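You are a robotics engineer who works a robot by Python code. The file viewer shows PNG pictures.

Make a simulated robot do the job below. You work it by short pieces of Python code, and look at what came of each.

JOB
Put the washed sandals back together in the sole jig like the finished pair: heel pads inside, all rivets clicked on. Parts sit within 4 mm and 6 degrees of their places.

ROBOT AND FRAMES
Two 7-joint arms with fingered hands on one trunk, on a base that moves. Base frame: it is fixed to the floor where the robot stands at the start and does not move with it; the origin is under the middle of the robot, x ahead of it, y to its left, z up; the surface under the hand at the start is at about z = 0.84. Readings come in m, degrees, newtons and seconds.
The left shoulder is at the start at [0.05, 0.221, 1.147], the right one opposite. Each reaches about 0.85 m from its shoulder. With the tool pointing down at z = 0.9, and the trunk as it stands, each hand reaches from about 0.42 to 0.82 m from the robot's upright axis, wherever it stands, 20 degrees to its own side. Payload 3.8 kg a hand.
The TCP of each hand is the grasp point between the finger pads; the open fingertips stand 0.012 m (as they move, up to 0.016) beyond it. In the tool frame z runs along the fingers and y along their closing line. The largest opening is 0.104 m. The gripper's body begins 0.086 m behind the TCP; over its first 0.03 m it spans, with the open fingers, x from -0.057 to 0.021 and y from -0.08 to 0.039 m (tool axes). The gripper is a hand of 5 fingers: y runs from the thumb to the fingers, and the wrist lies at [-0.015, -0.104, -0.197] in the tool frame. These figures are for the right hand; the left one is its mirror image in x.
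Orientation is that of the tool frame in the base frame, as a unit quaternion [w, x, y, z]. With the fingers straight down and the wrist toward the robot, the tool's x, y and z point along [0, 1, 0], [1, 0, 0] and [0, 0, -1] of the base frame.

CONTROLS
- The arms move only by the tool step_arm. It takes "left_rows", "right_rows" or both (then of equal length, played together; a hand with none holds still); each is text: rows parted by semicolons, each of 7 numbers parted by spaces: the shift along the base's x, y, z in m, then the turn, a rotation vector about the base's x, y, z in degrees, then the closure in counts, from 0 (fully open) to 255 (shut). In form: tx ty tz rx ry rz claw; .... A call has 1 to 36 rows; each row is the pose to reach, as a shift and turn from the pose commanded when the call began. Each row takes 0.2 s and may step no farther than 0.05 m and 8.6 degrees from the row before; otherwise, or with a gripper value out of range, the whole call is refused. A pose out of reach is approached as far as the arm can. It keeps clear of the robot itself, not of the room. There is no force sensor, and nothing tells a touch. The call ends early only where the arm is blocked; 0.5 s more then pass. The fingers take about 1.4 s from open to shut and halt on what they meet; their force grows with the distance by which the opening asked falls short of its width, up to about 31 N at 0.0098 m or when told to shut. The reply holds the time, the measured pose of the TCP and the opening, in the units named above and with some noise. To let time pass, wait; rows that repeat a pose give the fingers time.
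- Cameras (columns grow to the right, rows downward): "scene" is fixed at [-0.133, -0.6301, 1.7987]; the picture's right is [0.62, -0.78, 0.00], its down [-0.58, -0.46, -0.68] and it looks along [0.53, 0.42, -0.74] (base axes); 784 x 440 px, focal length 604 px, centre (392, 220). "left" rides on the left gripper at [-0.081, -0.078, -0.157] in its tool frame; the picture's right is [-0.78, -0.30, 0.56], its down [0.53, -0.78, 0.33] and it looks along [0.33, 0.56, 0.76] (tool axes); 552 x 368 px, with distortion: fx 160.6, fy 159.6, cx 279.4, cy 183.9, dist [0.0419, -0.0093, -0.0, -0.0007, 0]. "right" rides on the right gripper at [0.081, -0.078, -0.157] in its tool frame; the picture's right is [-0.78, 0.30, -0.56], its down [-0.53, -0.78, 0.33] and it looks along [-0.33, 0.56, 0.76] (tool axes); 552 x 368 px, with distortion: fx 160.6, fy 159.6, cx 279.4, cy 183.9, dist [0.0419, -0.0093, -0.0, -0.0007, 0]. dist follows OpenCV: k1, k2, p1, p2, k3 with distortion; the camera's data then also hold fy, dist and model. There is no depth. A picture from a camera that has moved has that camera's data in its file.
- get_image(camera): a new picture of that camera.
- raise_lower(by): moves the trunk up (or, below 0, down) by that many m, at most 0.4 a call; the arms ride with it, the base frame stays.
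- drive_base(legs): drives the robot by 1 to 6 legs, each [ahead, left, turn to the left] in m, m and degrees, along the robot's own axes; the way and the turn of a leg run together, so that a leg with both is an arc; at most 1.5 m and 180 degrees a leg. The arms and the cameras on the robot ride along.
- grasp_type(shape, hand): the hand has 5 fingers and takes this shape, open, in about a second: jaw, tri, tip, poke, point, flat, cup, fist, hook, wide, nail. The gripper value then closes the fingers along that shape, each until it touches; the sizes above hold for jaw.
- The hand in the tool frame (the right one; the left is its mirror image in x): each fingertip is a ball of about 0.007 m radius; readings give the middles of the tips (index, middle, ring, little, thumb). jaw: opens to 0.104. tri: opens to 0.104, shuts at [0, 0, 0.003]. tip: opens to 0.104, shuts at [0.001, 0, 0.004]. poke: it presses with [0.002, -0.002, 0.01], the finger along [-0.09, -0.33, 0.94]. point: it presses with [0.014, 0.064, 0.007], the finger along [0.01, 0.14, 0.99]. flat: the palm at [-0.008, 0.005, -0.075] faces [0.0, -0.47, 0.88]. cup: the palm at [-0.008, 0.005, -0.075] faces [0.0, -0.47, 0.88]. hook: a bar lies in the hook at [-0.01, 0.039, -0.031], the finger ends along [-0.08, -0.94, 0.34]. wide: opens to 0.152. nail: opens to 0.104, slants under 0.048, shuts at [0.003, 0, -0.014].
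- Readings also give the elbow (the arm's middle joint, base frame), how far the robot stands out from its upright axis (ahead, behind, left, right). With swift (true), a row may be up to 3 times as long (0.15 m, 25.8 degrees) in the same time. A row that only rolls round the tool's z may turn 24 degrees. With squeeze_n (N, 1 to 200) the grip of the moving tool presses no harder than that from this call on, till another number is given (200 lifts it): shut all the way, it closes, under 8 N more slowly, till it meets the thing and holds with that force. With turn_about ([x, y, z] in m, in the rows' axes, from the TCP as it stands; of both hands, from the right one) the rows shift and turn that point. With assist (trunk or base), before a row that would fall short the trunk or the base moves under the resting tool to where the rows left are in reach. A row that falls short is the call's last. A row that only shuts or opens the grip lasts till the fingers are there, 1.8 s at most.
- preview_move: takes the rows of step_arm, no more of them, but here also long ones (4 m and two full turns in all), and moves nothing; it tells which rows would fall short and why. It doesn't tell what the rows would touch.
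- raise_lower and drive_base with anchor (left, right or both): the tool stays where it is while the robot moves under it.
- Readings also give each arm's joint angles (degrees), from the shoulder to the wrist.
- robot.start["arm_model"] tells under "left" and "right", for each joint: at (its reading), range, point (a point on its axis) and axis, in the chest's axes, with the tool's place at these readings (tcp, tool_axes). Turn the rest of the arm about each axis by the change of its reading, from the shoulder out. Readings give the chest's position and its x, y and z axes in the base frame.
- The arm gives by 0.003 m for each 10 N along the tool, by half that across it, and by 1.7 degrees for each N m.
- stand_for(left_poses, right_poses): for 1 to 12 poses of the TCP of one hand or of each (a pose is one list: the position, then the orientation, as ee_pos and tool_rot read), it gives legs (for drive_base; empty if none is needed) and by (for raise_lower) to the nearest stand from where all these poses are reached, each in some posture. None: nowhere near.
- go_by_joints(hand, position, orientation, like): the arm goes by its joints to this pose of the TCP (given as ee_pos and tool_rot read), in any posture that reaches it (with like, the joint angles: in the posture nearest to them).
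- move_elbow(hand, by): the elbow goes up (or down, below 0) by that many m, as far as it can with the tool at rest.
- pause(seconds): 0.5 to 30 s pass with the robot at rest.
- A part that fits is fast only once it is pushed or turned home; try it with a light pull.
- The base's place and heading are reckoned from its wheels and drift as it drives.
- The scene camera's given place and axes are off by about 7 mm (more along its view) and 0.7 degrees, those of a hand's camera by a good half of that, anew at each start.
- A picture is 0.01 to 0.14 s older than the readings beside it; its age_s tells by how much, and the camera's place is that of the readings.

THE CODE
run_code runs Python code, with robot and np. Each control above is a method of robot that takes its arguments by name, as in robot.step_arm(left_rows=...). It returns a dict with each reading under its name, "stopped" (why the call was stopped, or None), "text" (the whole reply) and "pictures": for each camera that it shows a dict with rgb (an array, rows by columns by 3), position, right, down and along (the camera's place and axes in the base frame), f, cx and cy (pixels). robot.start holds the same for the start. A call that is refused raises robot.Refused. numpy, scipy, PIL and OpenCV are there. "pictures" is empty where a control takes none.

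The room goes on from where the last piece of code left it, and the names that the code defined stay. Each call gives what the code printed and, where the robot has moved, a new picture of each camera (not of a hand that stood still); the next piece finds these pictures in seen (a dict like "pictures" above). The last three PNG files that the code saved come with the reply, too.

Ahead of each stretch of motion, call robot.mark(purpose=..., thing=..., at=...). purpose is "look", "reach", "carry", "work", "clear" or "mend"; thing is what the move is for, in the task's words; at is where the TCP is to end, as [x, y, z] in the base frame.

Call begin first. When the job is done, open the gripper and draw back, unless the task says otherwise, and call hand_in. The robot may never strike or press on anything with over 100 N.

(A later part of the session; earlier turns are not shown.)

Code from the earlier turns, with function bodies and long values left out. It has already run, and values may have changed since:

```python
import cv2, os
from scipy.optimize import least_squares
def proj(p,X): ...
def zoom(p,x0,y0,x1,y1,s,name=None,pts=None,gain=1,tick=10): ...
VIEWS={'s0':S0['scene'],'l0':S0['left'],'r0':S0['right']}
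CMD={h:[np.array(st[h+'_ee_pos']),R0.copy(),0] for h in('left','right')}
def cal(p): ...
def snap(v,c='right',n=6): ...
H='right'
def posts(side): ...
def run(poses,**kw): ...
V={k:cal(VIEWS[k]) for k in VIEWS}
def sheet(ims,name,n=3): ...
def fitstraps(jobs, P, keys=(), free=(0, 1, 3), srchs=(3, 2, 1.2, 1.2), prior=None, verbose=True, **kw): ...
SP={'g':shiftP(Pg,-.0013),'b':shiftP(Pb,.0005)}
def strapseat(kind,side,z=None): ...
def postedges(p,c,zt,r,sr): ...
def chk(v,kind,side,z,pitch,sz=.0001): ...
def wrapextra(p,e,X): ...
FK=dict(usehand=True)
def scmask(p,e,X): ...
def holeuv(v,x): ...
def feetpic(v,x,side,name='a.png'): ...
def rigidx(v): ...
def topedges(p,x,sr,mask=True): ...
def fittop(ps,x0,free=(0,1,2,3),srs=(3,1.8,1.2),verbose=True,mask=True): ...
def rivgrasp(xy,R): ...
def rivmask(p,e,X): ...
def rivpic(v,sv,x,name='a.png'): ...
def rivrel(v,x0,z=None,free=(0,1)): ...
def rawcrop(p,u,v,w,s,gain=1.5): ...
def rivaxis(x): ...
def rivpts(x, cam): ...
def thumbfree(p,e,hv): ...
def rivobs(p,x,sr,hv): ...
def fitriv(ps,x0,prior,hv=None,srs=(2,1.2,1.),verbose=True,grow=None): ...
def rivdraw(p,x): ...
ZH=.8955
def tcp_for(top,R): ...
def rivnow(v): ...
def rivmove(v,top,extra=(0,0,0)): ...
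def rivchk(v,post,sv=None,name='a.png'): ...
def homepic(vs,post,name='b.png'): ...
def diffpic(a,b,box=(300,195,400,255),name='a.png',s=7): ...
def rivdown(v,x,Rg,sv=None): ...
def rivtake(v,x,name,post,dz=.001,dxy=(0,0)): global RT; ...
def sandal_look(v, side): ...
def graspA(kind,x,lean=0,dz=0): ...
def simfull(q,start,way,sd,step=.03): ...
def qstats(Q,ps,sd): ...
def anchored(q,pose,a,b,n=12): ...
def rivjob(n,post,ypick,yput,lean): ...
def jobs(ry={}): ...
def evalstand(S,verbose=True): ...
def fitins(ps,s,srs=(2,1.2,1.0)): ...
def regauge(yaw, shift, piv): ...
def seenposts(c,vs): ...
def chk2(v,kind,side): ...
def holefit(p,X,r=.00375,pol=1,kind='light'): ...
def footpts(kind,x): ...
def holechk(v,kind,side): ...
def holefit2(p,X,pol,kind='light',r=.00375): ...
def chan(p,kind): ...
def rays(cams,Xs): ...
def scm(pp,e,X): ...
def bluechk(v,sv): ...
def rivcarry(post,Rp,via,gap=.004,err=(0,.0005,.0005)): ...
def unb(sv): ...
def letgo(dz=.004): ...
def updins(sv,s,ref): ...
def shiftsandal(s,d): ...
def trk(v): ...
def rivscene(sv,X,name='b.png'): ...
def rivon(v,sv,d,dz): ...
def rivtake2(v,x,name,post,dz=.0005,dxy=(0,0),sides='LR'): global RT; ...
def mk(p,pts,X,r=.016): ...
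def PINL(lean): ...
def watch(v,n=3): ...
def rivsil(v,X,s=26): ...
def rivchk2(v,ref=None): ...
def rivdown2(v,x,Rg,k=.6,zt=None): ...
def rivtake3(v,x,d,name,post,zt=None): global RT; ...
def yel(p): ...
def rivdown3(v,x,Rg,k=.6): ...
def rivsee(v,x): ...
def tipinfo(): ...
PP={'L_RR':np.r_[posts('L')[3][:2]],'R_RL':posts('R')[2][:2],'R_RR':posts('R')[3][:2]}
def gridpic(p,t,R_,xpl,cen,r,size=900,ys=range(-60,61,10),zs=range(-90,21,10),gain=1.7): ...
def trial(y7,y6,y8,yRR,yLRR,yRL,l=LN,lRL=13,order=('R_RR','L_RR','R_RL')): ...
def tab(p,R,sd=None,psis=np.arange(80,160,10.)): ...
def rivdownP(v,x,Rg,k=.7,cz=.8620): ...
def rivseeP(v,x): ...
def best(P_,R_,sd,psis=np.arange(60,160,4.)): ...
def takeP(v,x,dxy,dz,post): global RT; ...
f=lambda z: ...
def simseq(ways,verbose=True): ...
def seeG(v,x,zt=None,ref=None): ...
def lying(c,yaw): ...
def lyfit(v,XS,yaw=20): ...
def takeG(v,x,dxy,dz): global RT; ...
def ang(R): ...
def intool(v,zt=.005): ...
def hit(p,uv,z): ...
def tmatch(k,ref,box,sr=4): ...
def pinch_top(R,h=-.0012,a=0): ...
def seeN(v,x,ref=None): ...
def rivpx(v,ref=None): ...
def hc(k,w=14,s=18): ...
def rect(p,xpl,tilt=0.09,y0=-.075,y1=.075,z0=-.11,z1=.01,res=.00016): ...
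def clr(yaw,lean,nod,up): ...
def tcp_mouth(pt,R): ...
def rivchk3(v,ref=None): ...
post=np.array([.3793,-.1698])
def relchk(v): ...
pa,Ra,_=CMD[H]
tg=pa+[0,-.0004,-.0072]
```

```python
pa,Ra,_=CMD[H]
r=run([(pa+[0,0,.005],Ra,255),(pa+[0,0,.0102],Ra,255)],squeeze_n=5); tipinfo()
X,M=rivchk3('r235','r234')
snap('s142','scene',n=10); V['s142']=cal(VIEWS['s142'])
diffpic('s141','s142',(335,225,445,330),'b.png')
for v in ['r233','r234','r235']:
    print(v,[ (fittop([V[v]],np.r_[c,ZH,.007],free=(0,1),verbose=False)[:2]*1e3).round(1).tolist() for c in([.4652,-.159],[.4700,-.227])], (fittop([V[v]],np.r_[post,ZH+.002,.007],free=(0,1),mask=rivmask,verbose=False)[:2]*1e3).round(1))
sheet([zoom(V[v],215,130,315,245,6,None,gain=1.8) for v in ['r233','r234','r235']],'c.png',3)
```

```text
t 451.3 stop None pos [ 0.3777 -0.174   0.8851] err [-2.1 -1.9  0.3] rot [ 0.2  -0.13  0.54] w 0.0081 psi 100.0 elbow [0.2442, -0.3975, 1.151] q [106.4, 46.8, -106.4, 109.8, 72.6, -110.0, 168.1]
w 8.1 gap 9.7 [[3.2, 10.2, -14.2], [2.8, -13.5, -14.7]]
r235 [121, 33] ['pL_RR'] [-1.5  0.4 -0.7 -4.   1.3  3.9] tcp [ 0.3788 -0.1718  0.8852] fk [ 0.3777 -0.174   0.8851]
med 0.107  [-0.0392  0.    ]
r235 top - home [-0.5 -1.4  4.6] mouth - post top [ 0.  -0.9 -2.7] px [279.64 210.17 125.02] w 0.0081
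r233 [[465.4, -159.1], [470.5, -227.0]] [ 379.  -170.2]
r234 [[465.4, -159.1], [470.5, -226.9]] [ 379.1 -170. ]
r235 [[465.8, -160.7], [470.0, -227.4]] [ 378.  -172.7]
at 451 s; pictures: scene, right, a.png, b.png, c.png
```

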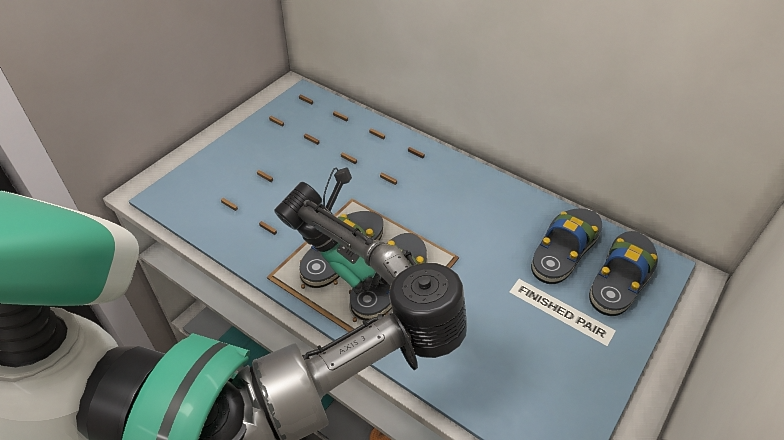

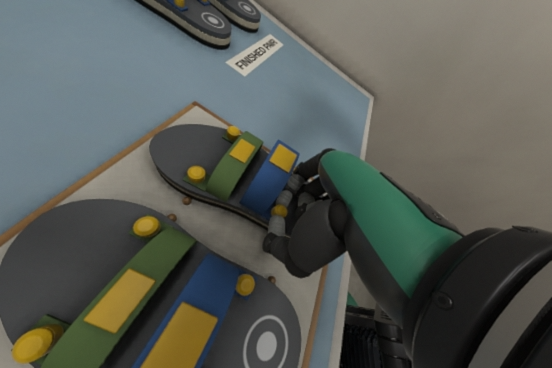

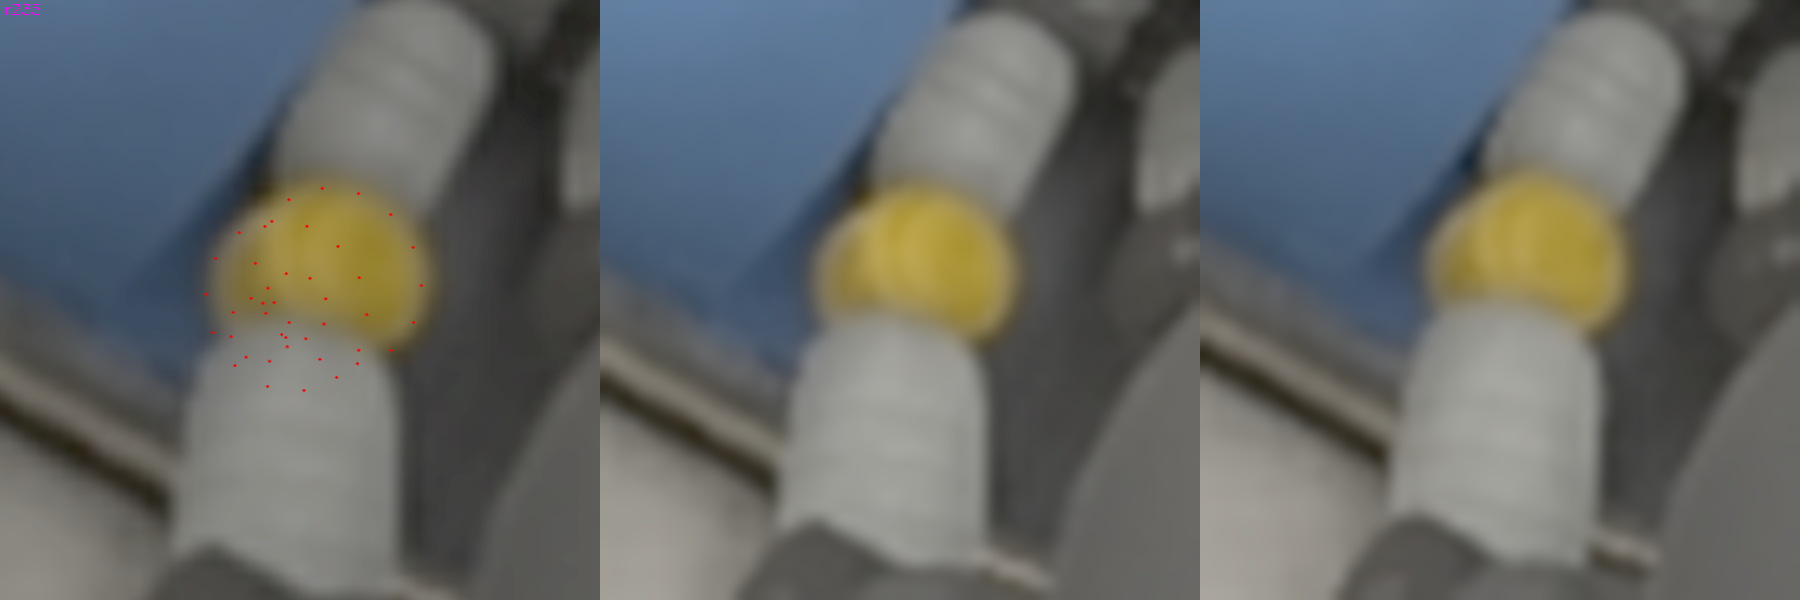

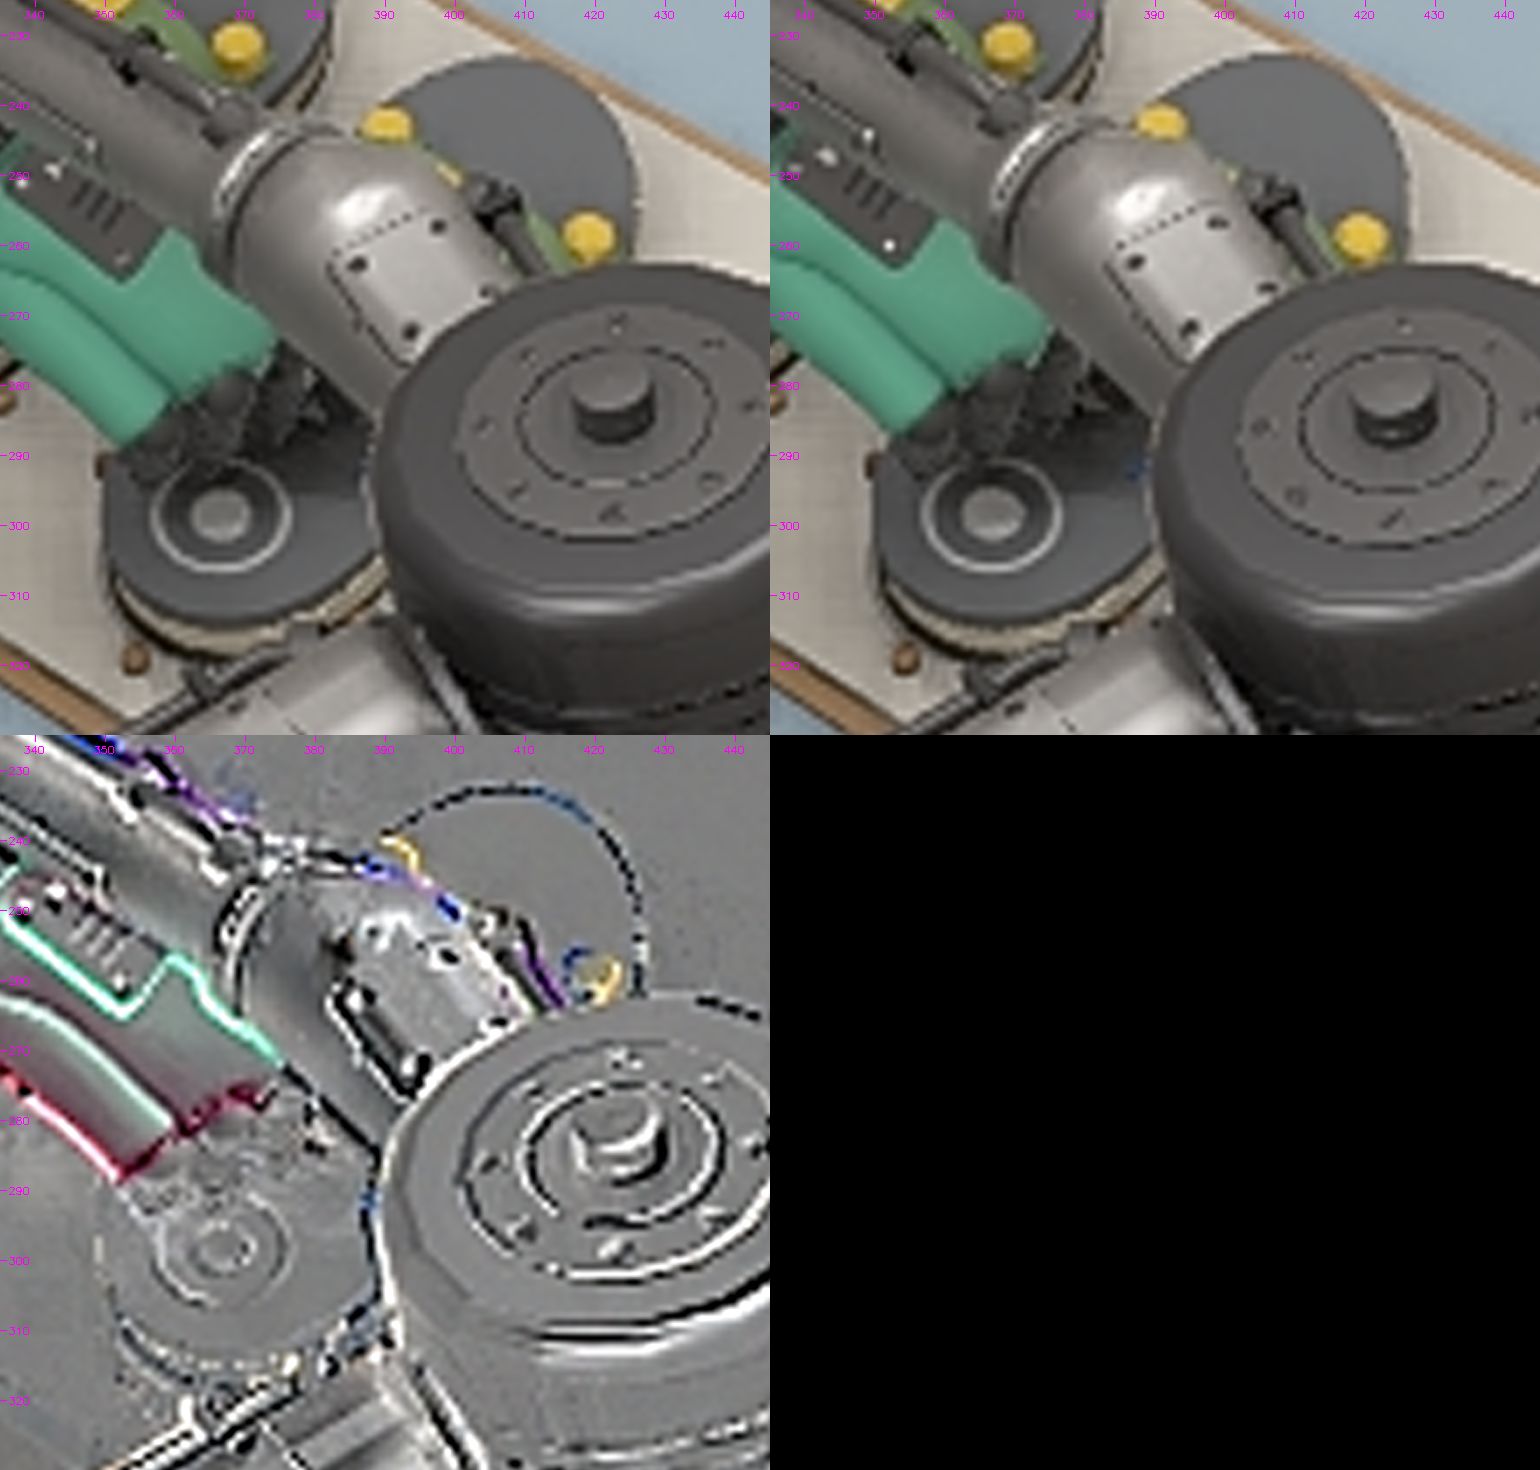

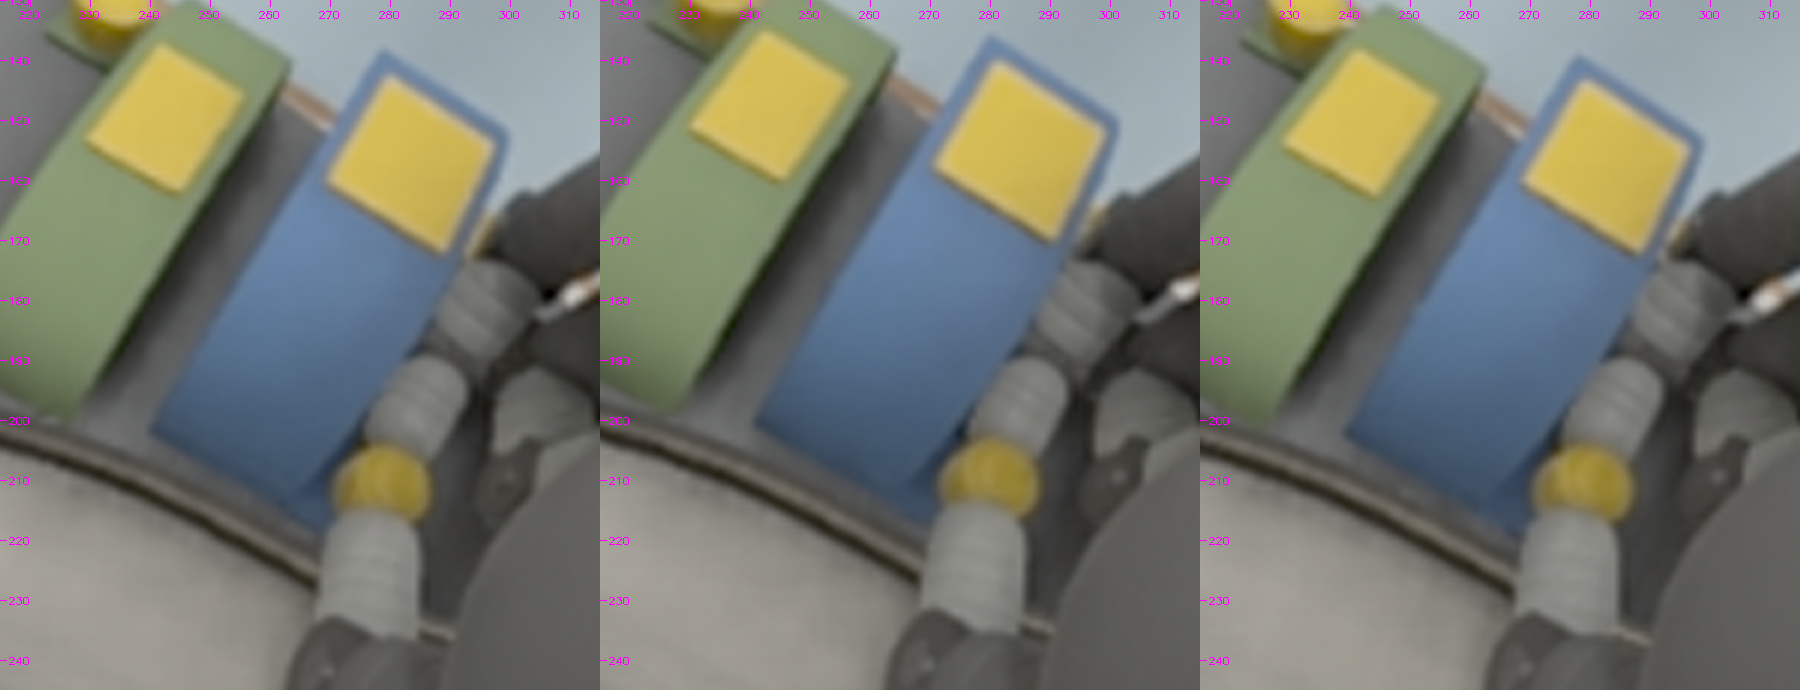

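```python
def tm2(k,ref,box,chf,sr=5):
    s=8
    def up(v,b):
        f=chf(V[v]['f32']); M=np.array([[s,0,-b[0]*s],[0,s,-b[1]*s]],float)
        return cv2.warpAffine(f.astype(np.float32),M,((b[2]-b[0])*s,(b[3]-b[1])*s),flags=cv2.INTER_CUBIC)
    T=up(ref,box); I=up(k,(box[0]-sr,box[1]-sr,box[2]+sr,box[3]+sr)); m=cv2.matchTemplate(I,T,cv2.TM_CCOEFF_NORMED); j,i=np.unravel_index(m.argmax(),m.shape)
    return np.array([i/s-sr,j/s-sr]),round(float(m.max()),3)
blue=lambda f:(f[...,2]-f[...,0])/(f.sum(2)+10); yl=lambda f:np.clip((f[...,0]-f[...,2])/(f.sum(2)+10),0,1)
for k in ['r232','r233','r235']:
    a=tm2(k,'r234',(236,190,268,218),blue); b=tm2(k,'r234',(271,200,291,213),yl); c=tm2(k,'r234',(268,136,302,172),yl)
    print(k,'strap leg',a,'rivet',b,'buckle',c,'rivet-strap',b[0]-a[0])
p=V['r234']; X=np.r_[post,ZH]; print('px per mm up',proj(p,X+[0,0,.001])-proj(p,X))
for k in ['r232','r233','r235']:
    print(k,'static leg would shift',(proj(V[k],np.array([.405,-.162,.886]))-proj(p,np.array([.405,-.162,.886]))).round(2),'static post top',(proj(V[k],X)-proj(p,X)).round(2))
print(updins('s142','R','s141'))
```

```text
r232 strap leg (array([-2.125,  2.875]), 0.997) rivet (array([-1.375,  0.875]), 0.989) buckle (array([-4.5,  5. ]), 0.957) rivet-strap [ 0.75 -2.  ]
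r233 strap leg (array([-0.625,  1.125]), 0.999) rivet (array([-1.25 ,  0.875]), 0.994) buckle (array([-1.5 ,  2.25]), 0.994) rivet-strap [-0.625 -0.25 ]
r235 strap leg (array([-1.625,  1.875]), 0.999) rivet (array([-1.125,  0.75 ]), 0.995) buckle (array([-2.125,  2.625]), 0.993) rivet-strap [ 0.5   -1.125]
px per mm up [ 0.39115645 -0.26941569]
r232 static leg would shift [-2.71  2.94] static post top [-3.81  2.78]
r233 static leg would shift [-0.9   1.08] static post top [-1.37  1.01]
r235 static leg would shift [-2.24  2.56] static post top [-2.78  2.52]
R shift [ 0.64 -0.  ] 0.15
[ 6.43119370e-04 -3.34037851e-06  0.00000000e+00  2.62003779e-03
  0.00000000e+00  0.00000000e+00  0.00000000e+00  0.00000000e+00]
at 451 s; pictures: none, as the robot has not moved
```

```python
pa,Ra,_=CMD[H]
r=run([(pa+[.0003,.0006,.0032],Ra,255)]); tipinfo()
X,M=rivchk3('r236','r235')
snap('s143','scene',n=10); V['s143']=cal(VIEWS['s143'])
diffpic('s141','s143',(335,225,445,330),'b.png')
p=V['r234']; X=np.r_[post,ZH]
for k in ['r235','r236']:
    a=tm2(k,'r234',(236,190,268,218),blue); b=tm2(k,'r234',(271,200,291,213),yl)
    L=np.array([.405,-.162,.886]); sa=proj(V[k],L)-proj(p,L); sb=proj(V[k],X)-proj(p,X)
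    print(k,'strap moved',(a[0]-sa).round(2),'rivet moved',(b[0]-sb).round(2))
sheet([zoom(V[v],215,130,315,245,6,None,gain=1.8) for v in ['r234','r235','r236']],'c.png',3)
```

```text
t 451.8 stop None pos [ 0.3774 -0.1715  0.8886] err [-2.7  0.   0.6] rot [ 0.21 -0.24  0.53] w 0.0085 psi 99.9 elbow [0.2433, -0.3981, 1.1515] q [106.6, 46.7, -106.1, 109.8, 72.9, -110.4, 168.1]
w 8.5 gap 9.9 [[3.0, 10.1, -12.7], [2.3, -13.7, -14.8]]
r236 [134, 33] [] [-3.3  0.9 -1.7  1.8  4.3  2.7] tcp [ 0.3787 -0.1708  0.8888] fk [ 0.3774 -0.1715  0.8886]
med 0.106  [-0.0392  0.    ]
r236 top - home [-0.7 -0.3  8.2] mouth - post top [-0.1  0.1  0.9] px [280.56 210.05 135.16] w 0.0085
r235 strap moved [ 0.62 -0.68] rivet moved [ 1.65 -1.77]
r236 strap moved [ 0.45 -0.17] rivet moved [ 3.55 -2.12]
at 452 s; pictures: scene, right, a.png, b.png, c.png
```

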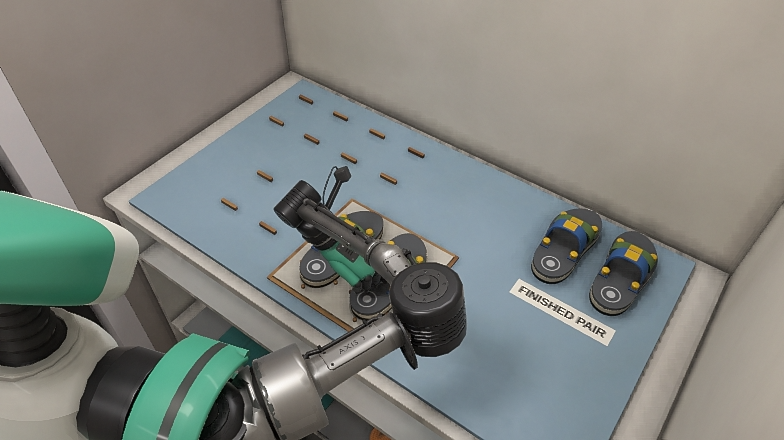

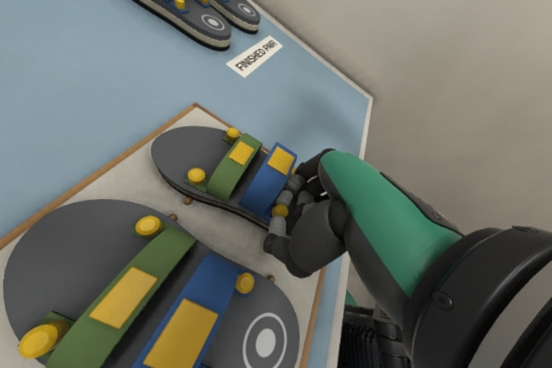

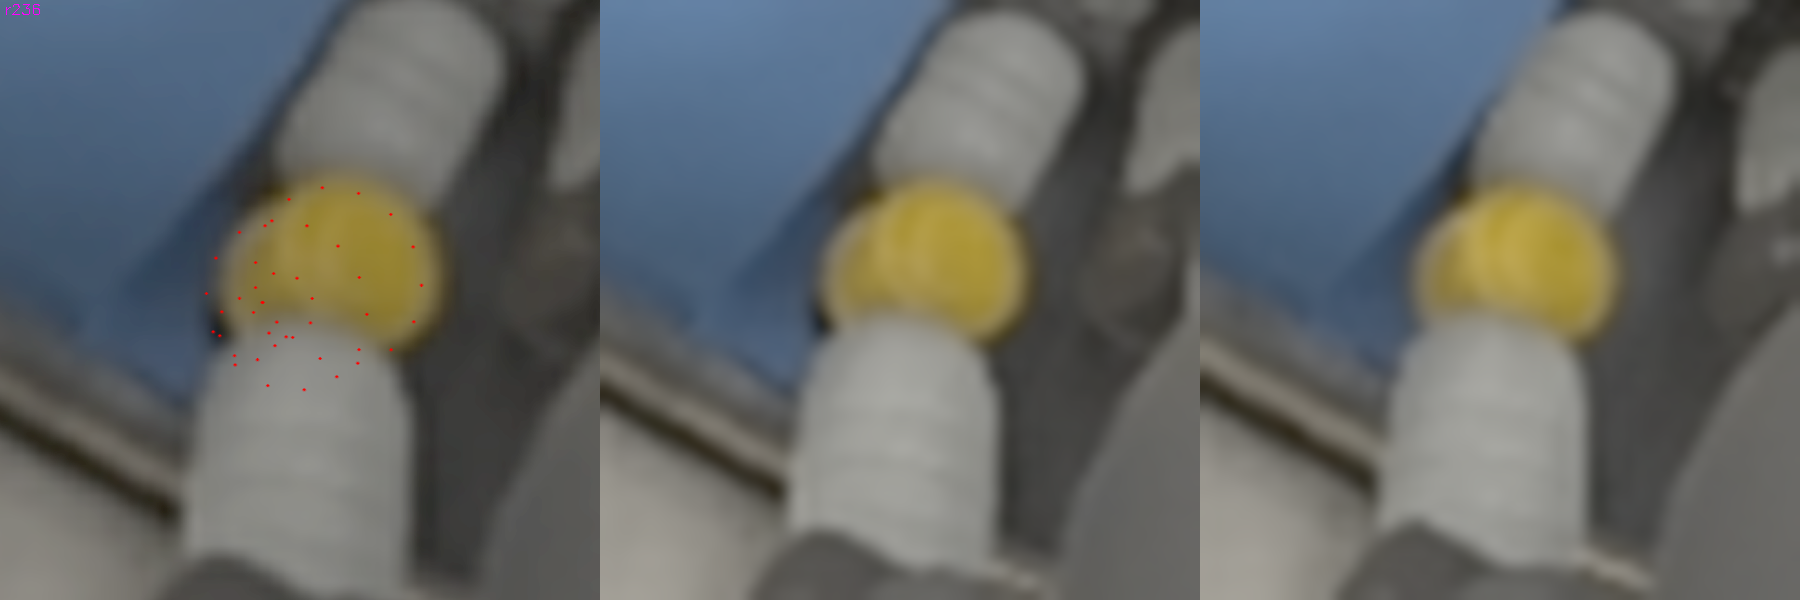

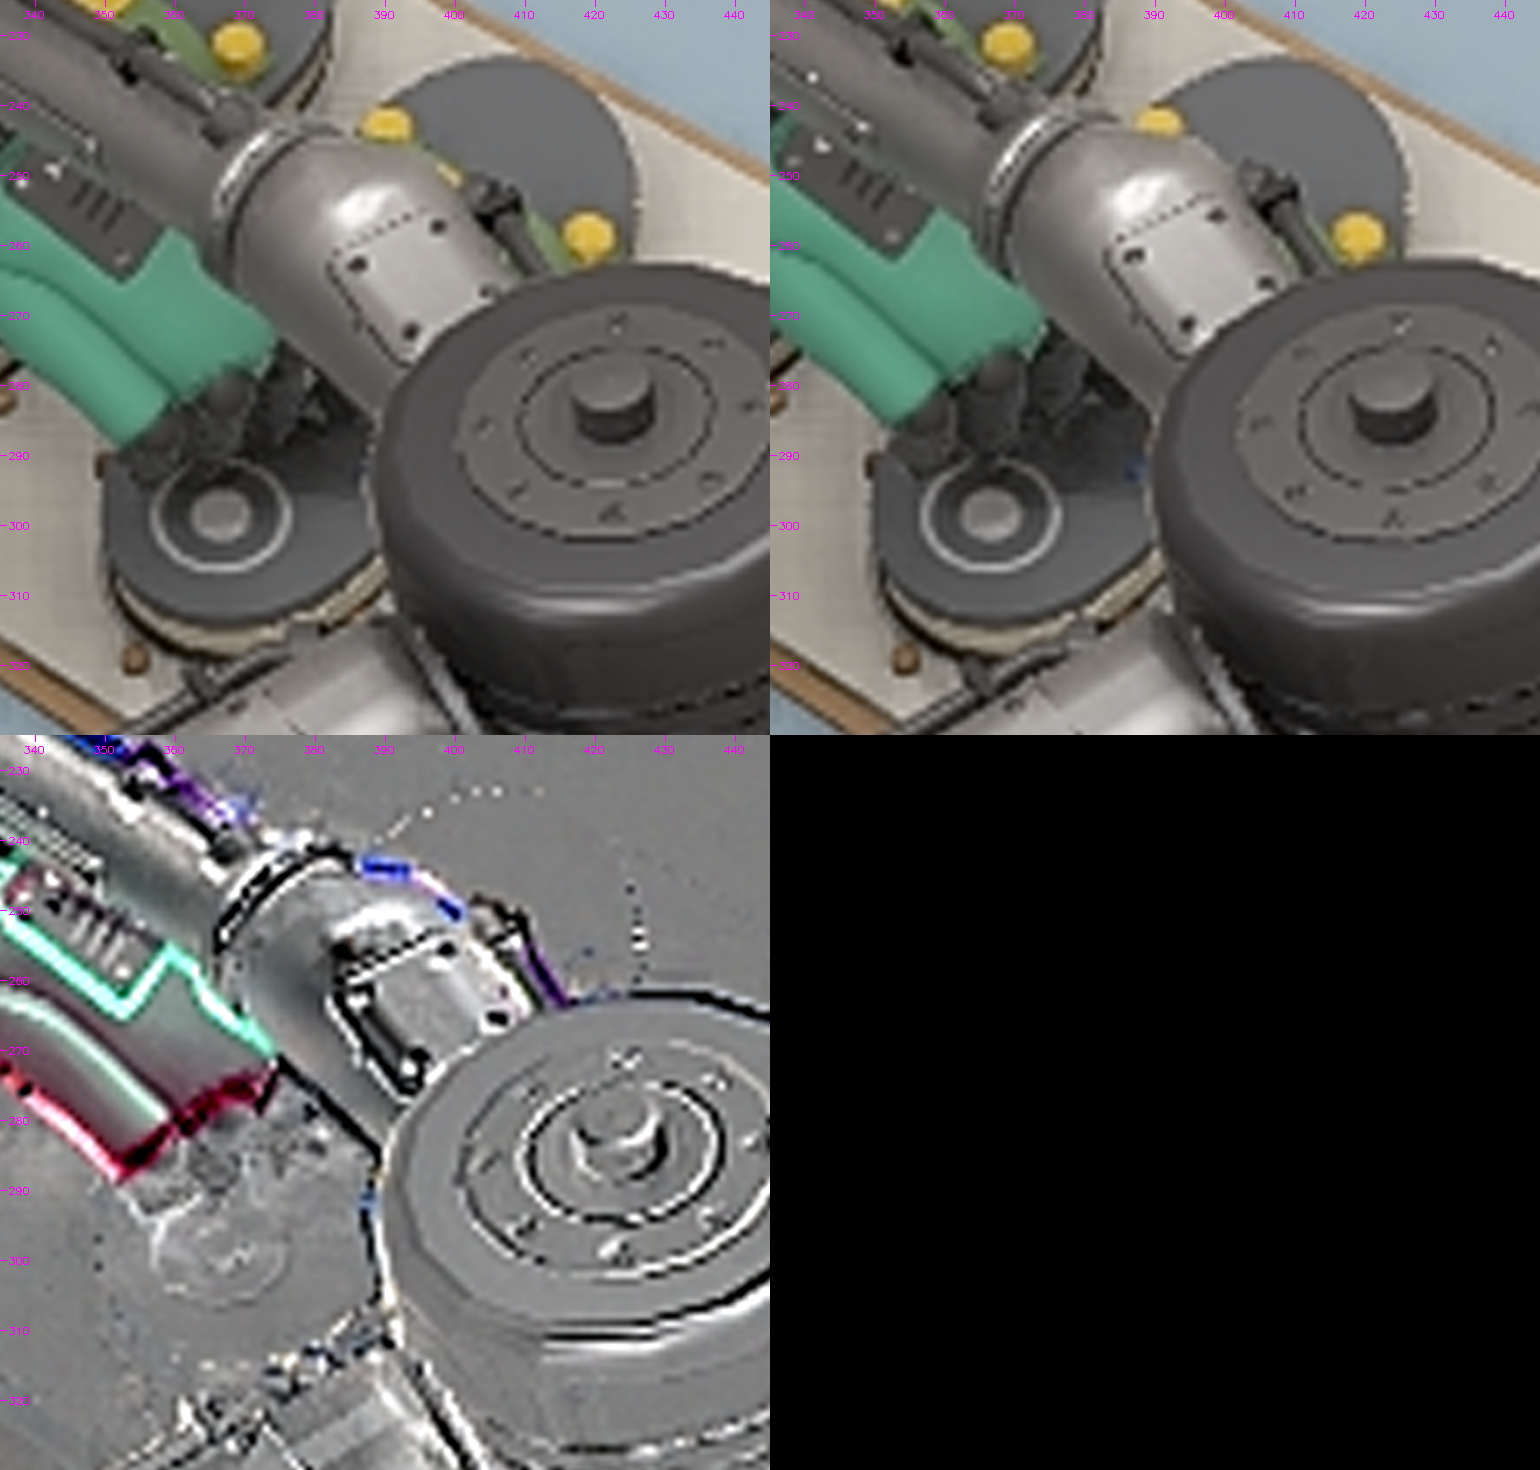

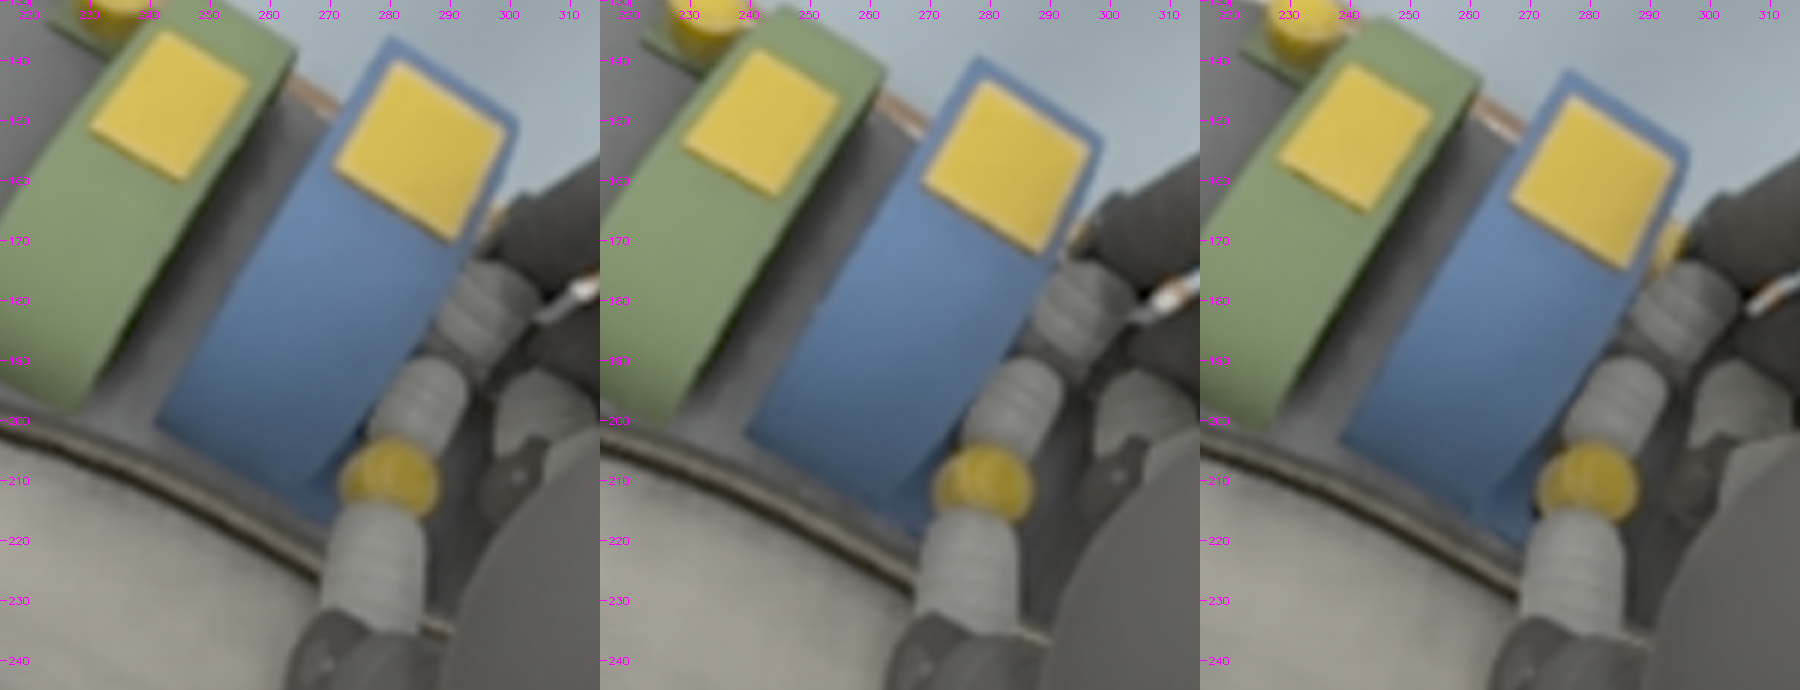

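```python
ks=['r174','r175','r181','r185','r187','r191']
def bigcrop(k,X,r=.017,size=620,gain=1.8,pts=None):
    p=V[k]; uv=proj(p,X); E=proj(p,X+r*np.array([[1,0,0],[-1,0,0],[0,1,0],[0,-1,0]])); w=int(np.abs(E-uv).max()+2)
    x0,y0=int(uv[0])-w,int(uv[1])-w
    im=zoom(p,x0,y0,x0+2*w,y0+2*w,size/(2*w),None,gain=gain,tick=5,pts=pts); im=cv2.resize(im,(size,size)); cv2.putText(im,k,(size-70,size-10),0,.7,(255,0,255),2); return im
sheet([bigcrop(k,np.array([.381,-.1688,.888])) for k in ks],'a.png',3)
xl=strapseat('b','L')
for kk in (['r230'],['r174','r175'],['r181','r187','r191']):
    try:
        print(kk); fitstraps([([V[k] for k in kk],xl.copy())],SP['b'],free=(0,1,2,3),prior=np.array([.003,.003,.003,.05]),srchs=(3,2,1.5,1.2),**FK)
    except Exception as ex: print(ex)
```

```text
['r230']
strap [ 0.3763 -0.0744  0.8905] [1.55 0.   0.  ] n [86] sd [0.  0.1 0.3 1.4]
med px 0.07 {}
['r174', 'r175']
strap [ 0.3774 -0.0728  0.8863] [-0.55  0.    0.  ] n [54, 0] sd [0.1 0.1 0.4 3. ]
med px 0.3 {}
['r181', 'r187', 'r191']
strap [ 0.3785 -0.0719  0.885 ] [-2.07  0.    0.  ] n [92, 52, 57] sd [0.2 0.2 0.2 4. ]
med px 0.38 {}
at 452 s; pictures: a.png
```

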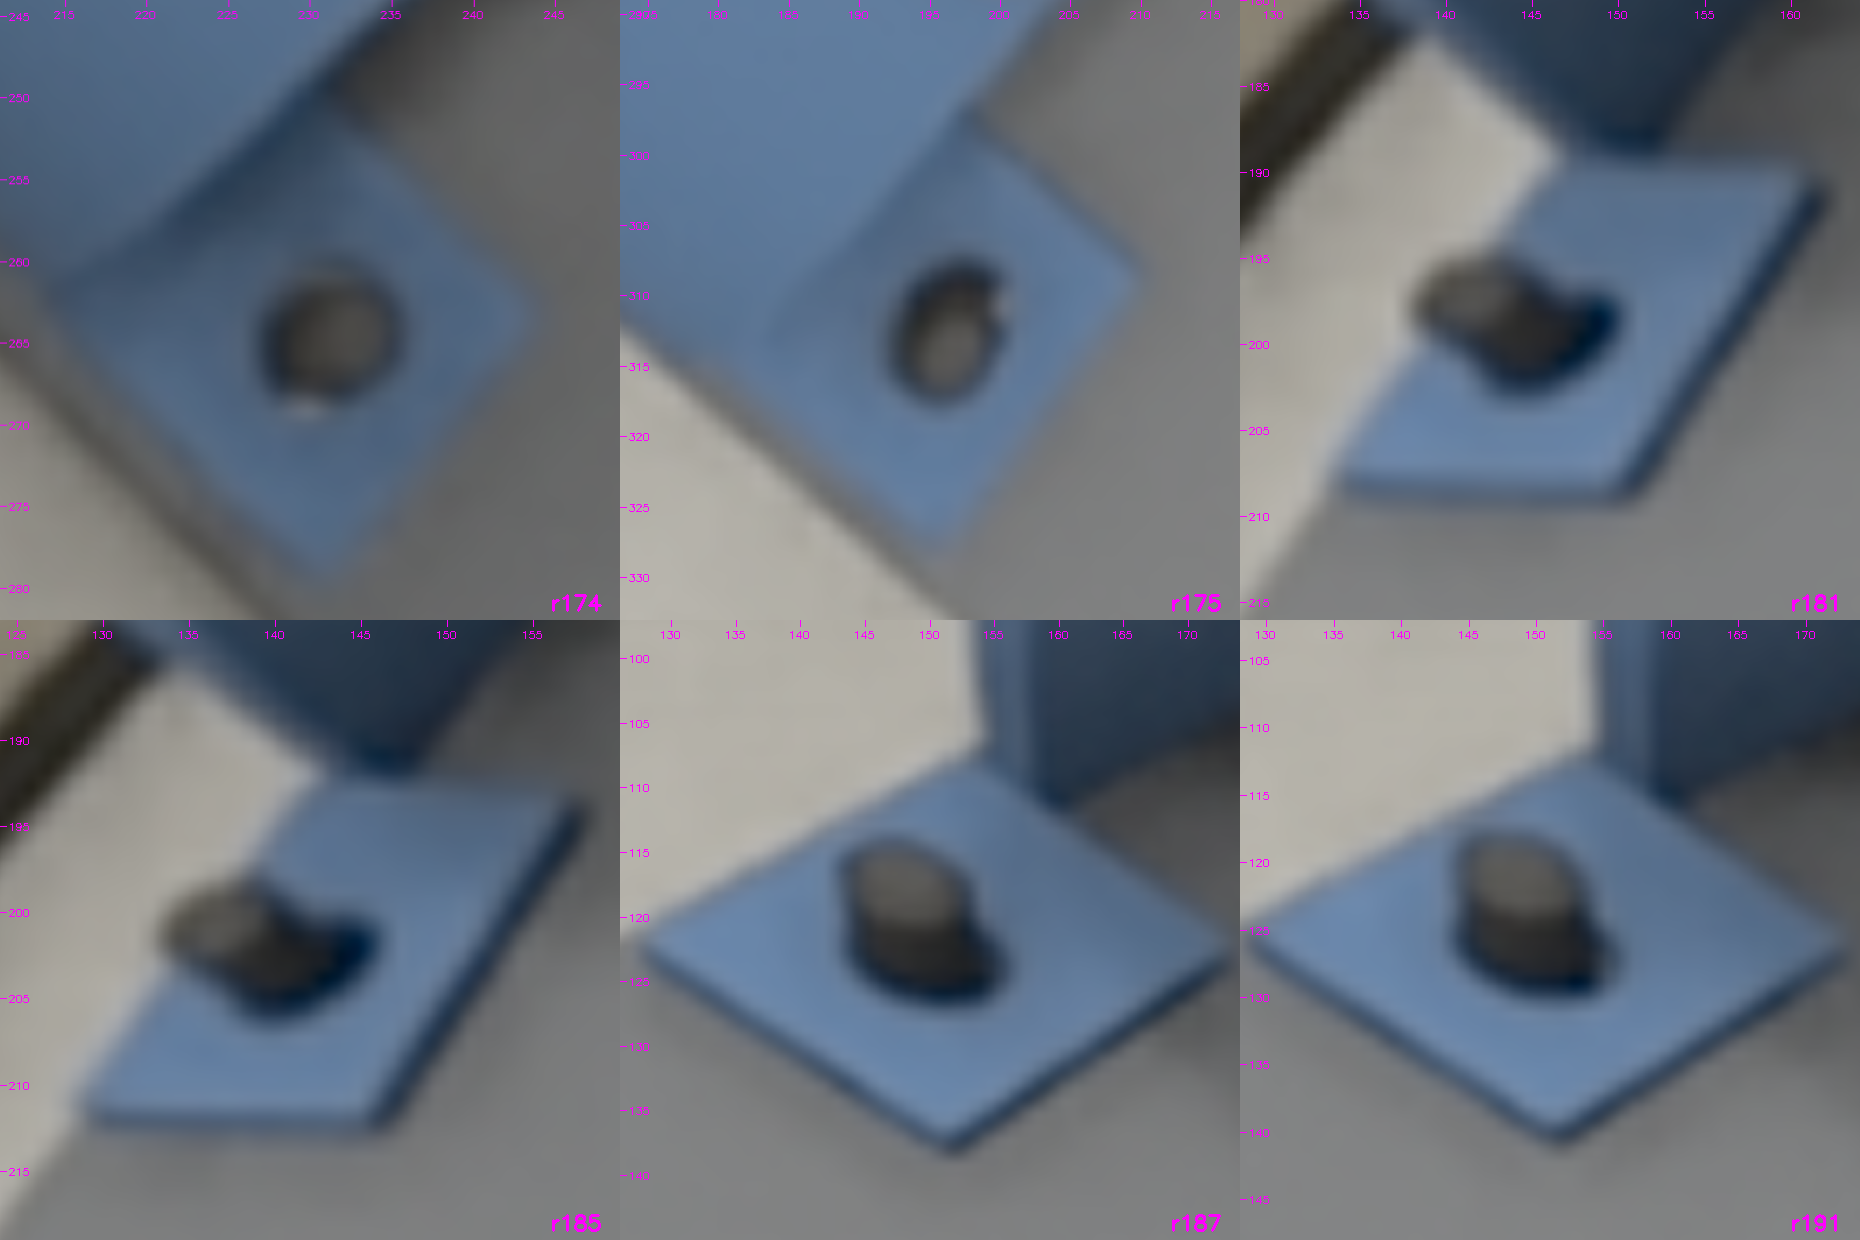

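```python
def tri_(obs,X0):
    s=least_squares(lambda X:np.concatenate([proj(V[k],X)-u for k,u in obs.items()]),X0,x_scale=1e-3); return s.x.round(4),np.abs(s.fun).max().round(2)
X0=np.array([.38,-.169,.888])
print('rear outer',tri_({'r174':(231,280),'r175':(195.7,329),'r181':(133.3,207.6),'r187':(127.3,121.7)},X0))
print('rear inner',tri_({'r174':(244.5,263.5),'r175':(210.5,309),'r181':(150,207.8),'r187':(151.7,136.6)},X0))
print('front inner',tri_({'r174':(231,250),'r175':(198,297.3),'r181':(160.8,189.7),'r187':(173.3,122.2)},X0))
print('post top',tri_({'r174':(231.7,264.3),'r175':(196,313.3),'r181':(141.4,197.2),'r187':(148.2,117.5)},X0))
for nm,c in [('RR',PP['R_RR']),('FR',[.4697,-.2257]),('FL',[.4652,-.1582]),('L_RL',posts('L')[2][:2])]:
    for kk in (['r175','r181','r187','r191'],):
        print(nm,end=' '); fittop([V[k] for k in kk],np.r_[c,ZH,.007],free=(0,1,2))
sheet([bigcrop(k,np.r_[PP['R_RR'],.889],r=.02) for k in ['r175','r181','r187']]+[bigcrop('r217',hit(V['r217'],[100,114],.875),r=.022),bigcrop('r226',hit(V['r226'],[89,70],.875),r=.022),bigcrop('r187',np.r_[.4697,-.2257,.889],r=.02)],'a.png',3)
```

```text
rear outer (array([ 0.3704, -0.1608,  0.8867]), np.float64(0.64))
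rear inner (array([ 0.3714, -0.1777,  0.8874]), np.float64(0.87))
front inner (array([ 0.3902, -0.1777,  0.8898]), np.float64(2.33))
post top (array([ 0.3797, -0.1686,  0.8932]), np.float64(0.84))
RR top [ 0.3836 -0.2278  0.897   0.007 ] [28, 28, 28, 28] med 0.11
FR top [ 0.4688 -0.225   0.8985  0.007 ] [28, 22, 18, 17] med 0.16
FL top [ 0.4652 -0.1586  0.8966  0.007 ] [28, 6, 8, 12] med 0.11
L_RL top [ 0.3786 -0.0275  0.8888  0.007 ] [0, 28, 0, 0] med 0.15
at 452 s; pictures: a.png
```

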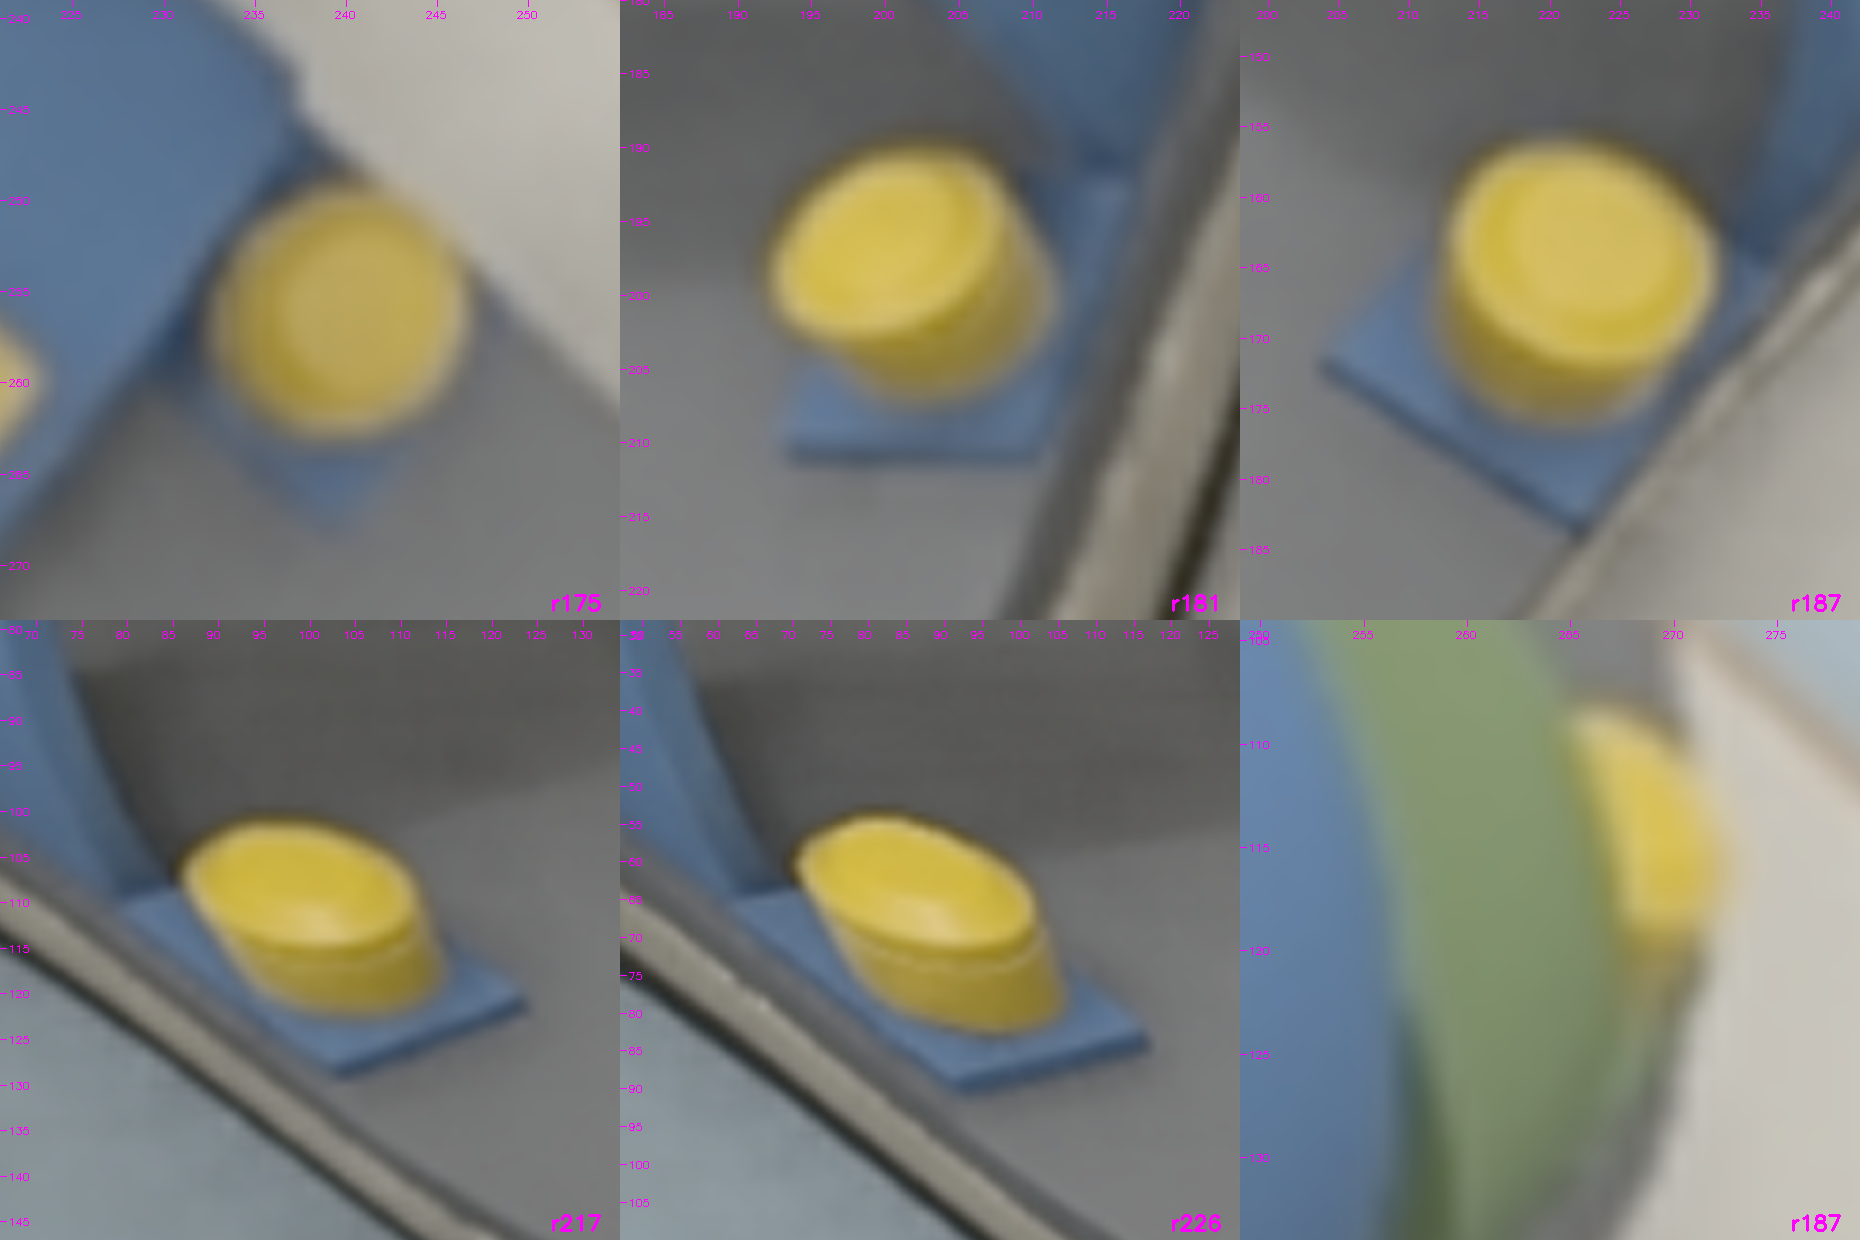

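```python
RT=np.array([.0031,-.0010,-.0166])
pa,Ra,_=CMD[H]; tg=np.array([.3799,-.1719,.8797])
robot.mark(purpose='work',thing='rivet',at=np.round(tg,3).tolist())
r=run([(tg+[0,0,.0058],Ra,255),(tg+[0,0,.003],Ra,255),(tg,Ra,255)]); tipinfo()
X,M=rivchk3('r237','r234')
p=V['r234']; X=np.r_[post,ZH]
for k in ['r237']:
    a=tm2(k,'r234',(236,190,268,218),blue); b=tm2(k,'r234',(271,200,291,213),yl)
    L=np.array([.405,-.162,.886]); sa=proj(V[k],L)-proj(p,L); sb=proj(V[k],X)-proj(p,X)
    print(k,'strap moved',(a[0]-sa).round(2),'rivet moved',(b[0]-sb).round(2))
```

```text
t 452.7 stop None pos [ 0.3776 -0.1728  0.8822] err [-2.3 -0.9  2.5] rot [ 0.21 -0.24  0.53] w 0.0085 psi 99.9 elbow [0.2481, -0.3944, 1.1444] q [105.9, 46.7, -106.3, 109.7, 72.3, -109.9, 168.4]
w 8.5 gap 9.7 [[3.4, 9.9, -13.6], [2.5, -13.7, -15.9]]
r237 [128, 33] [] [-1.7  2.  -1.9  1.1  2.8  2.6] tcp [ 0.3781 -0.1707  0.8827] fk [ 0.3776 -0.1728  0.8822]
med 0.111  [-0.0392  0.    ]
r237 top - home [-1.4 -0.4  4.1] mouth - post top [-0.8  0.1 -3.2] px [280.61 209.94 133.56] w 0.0085
r237 strap moved [-0.1  -0.17] rivet moved [ 1.81 -0.66]
at 453 s; pictures: scene, right, a.png
```

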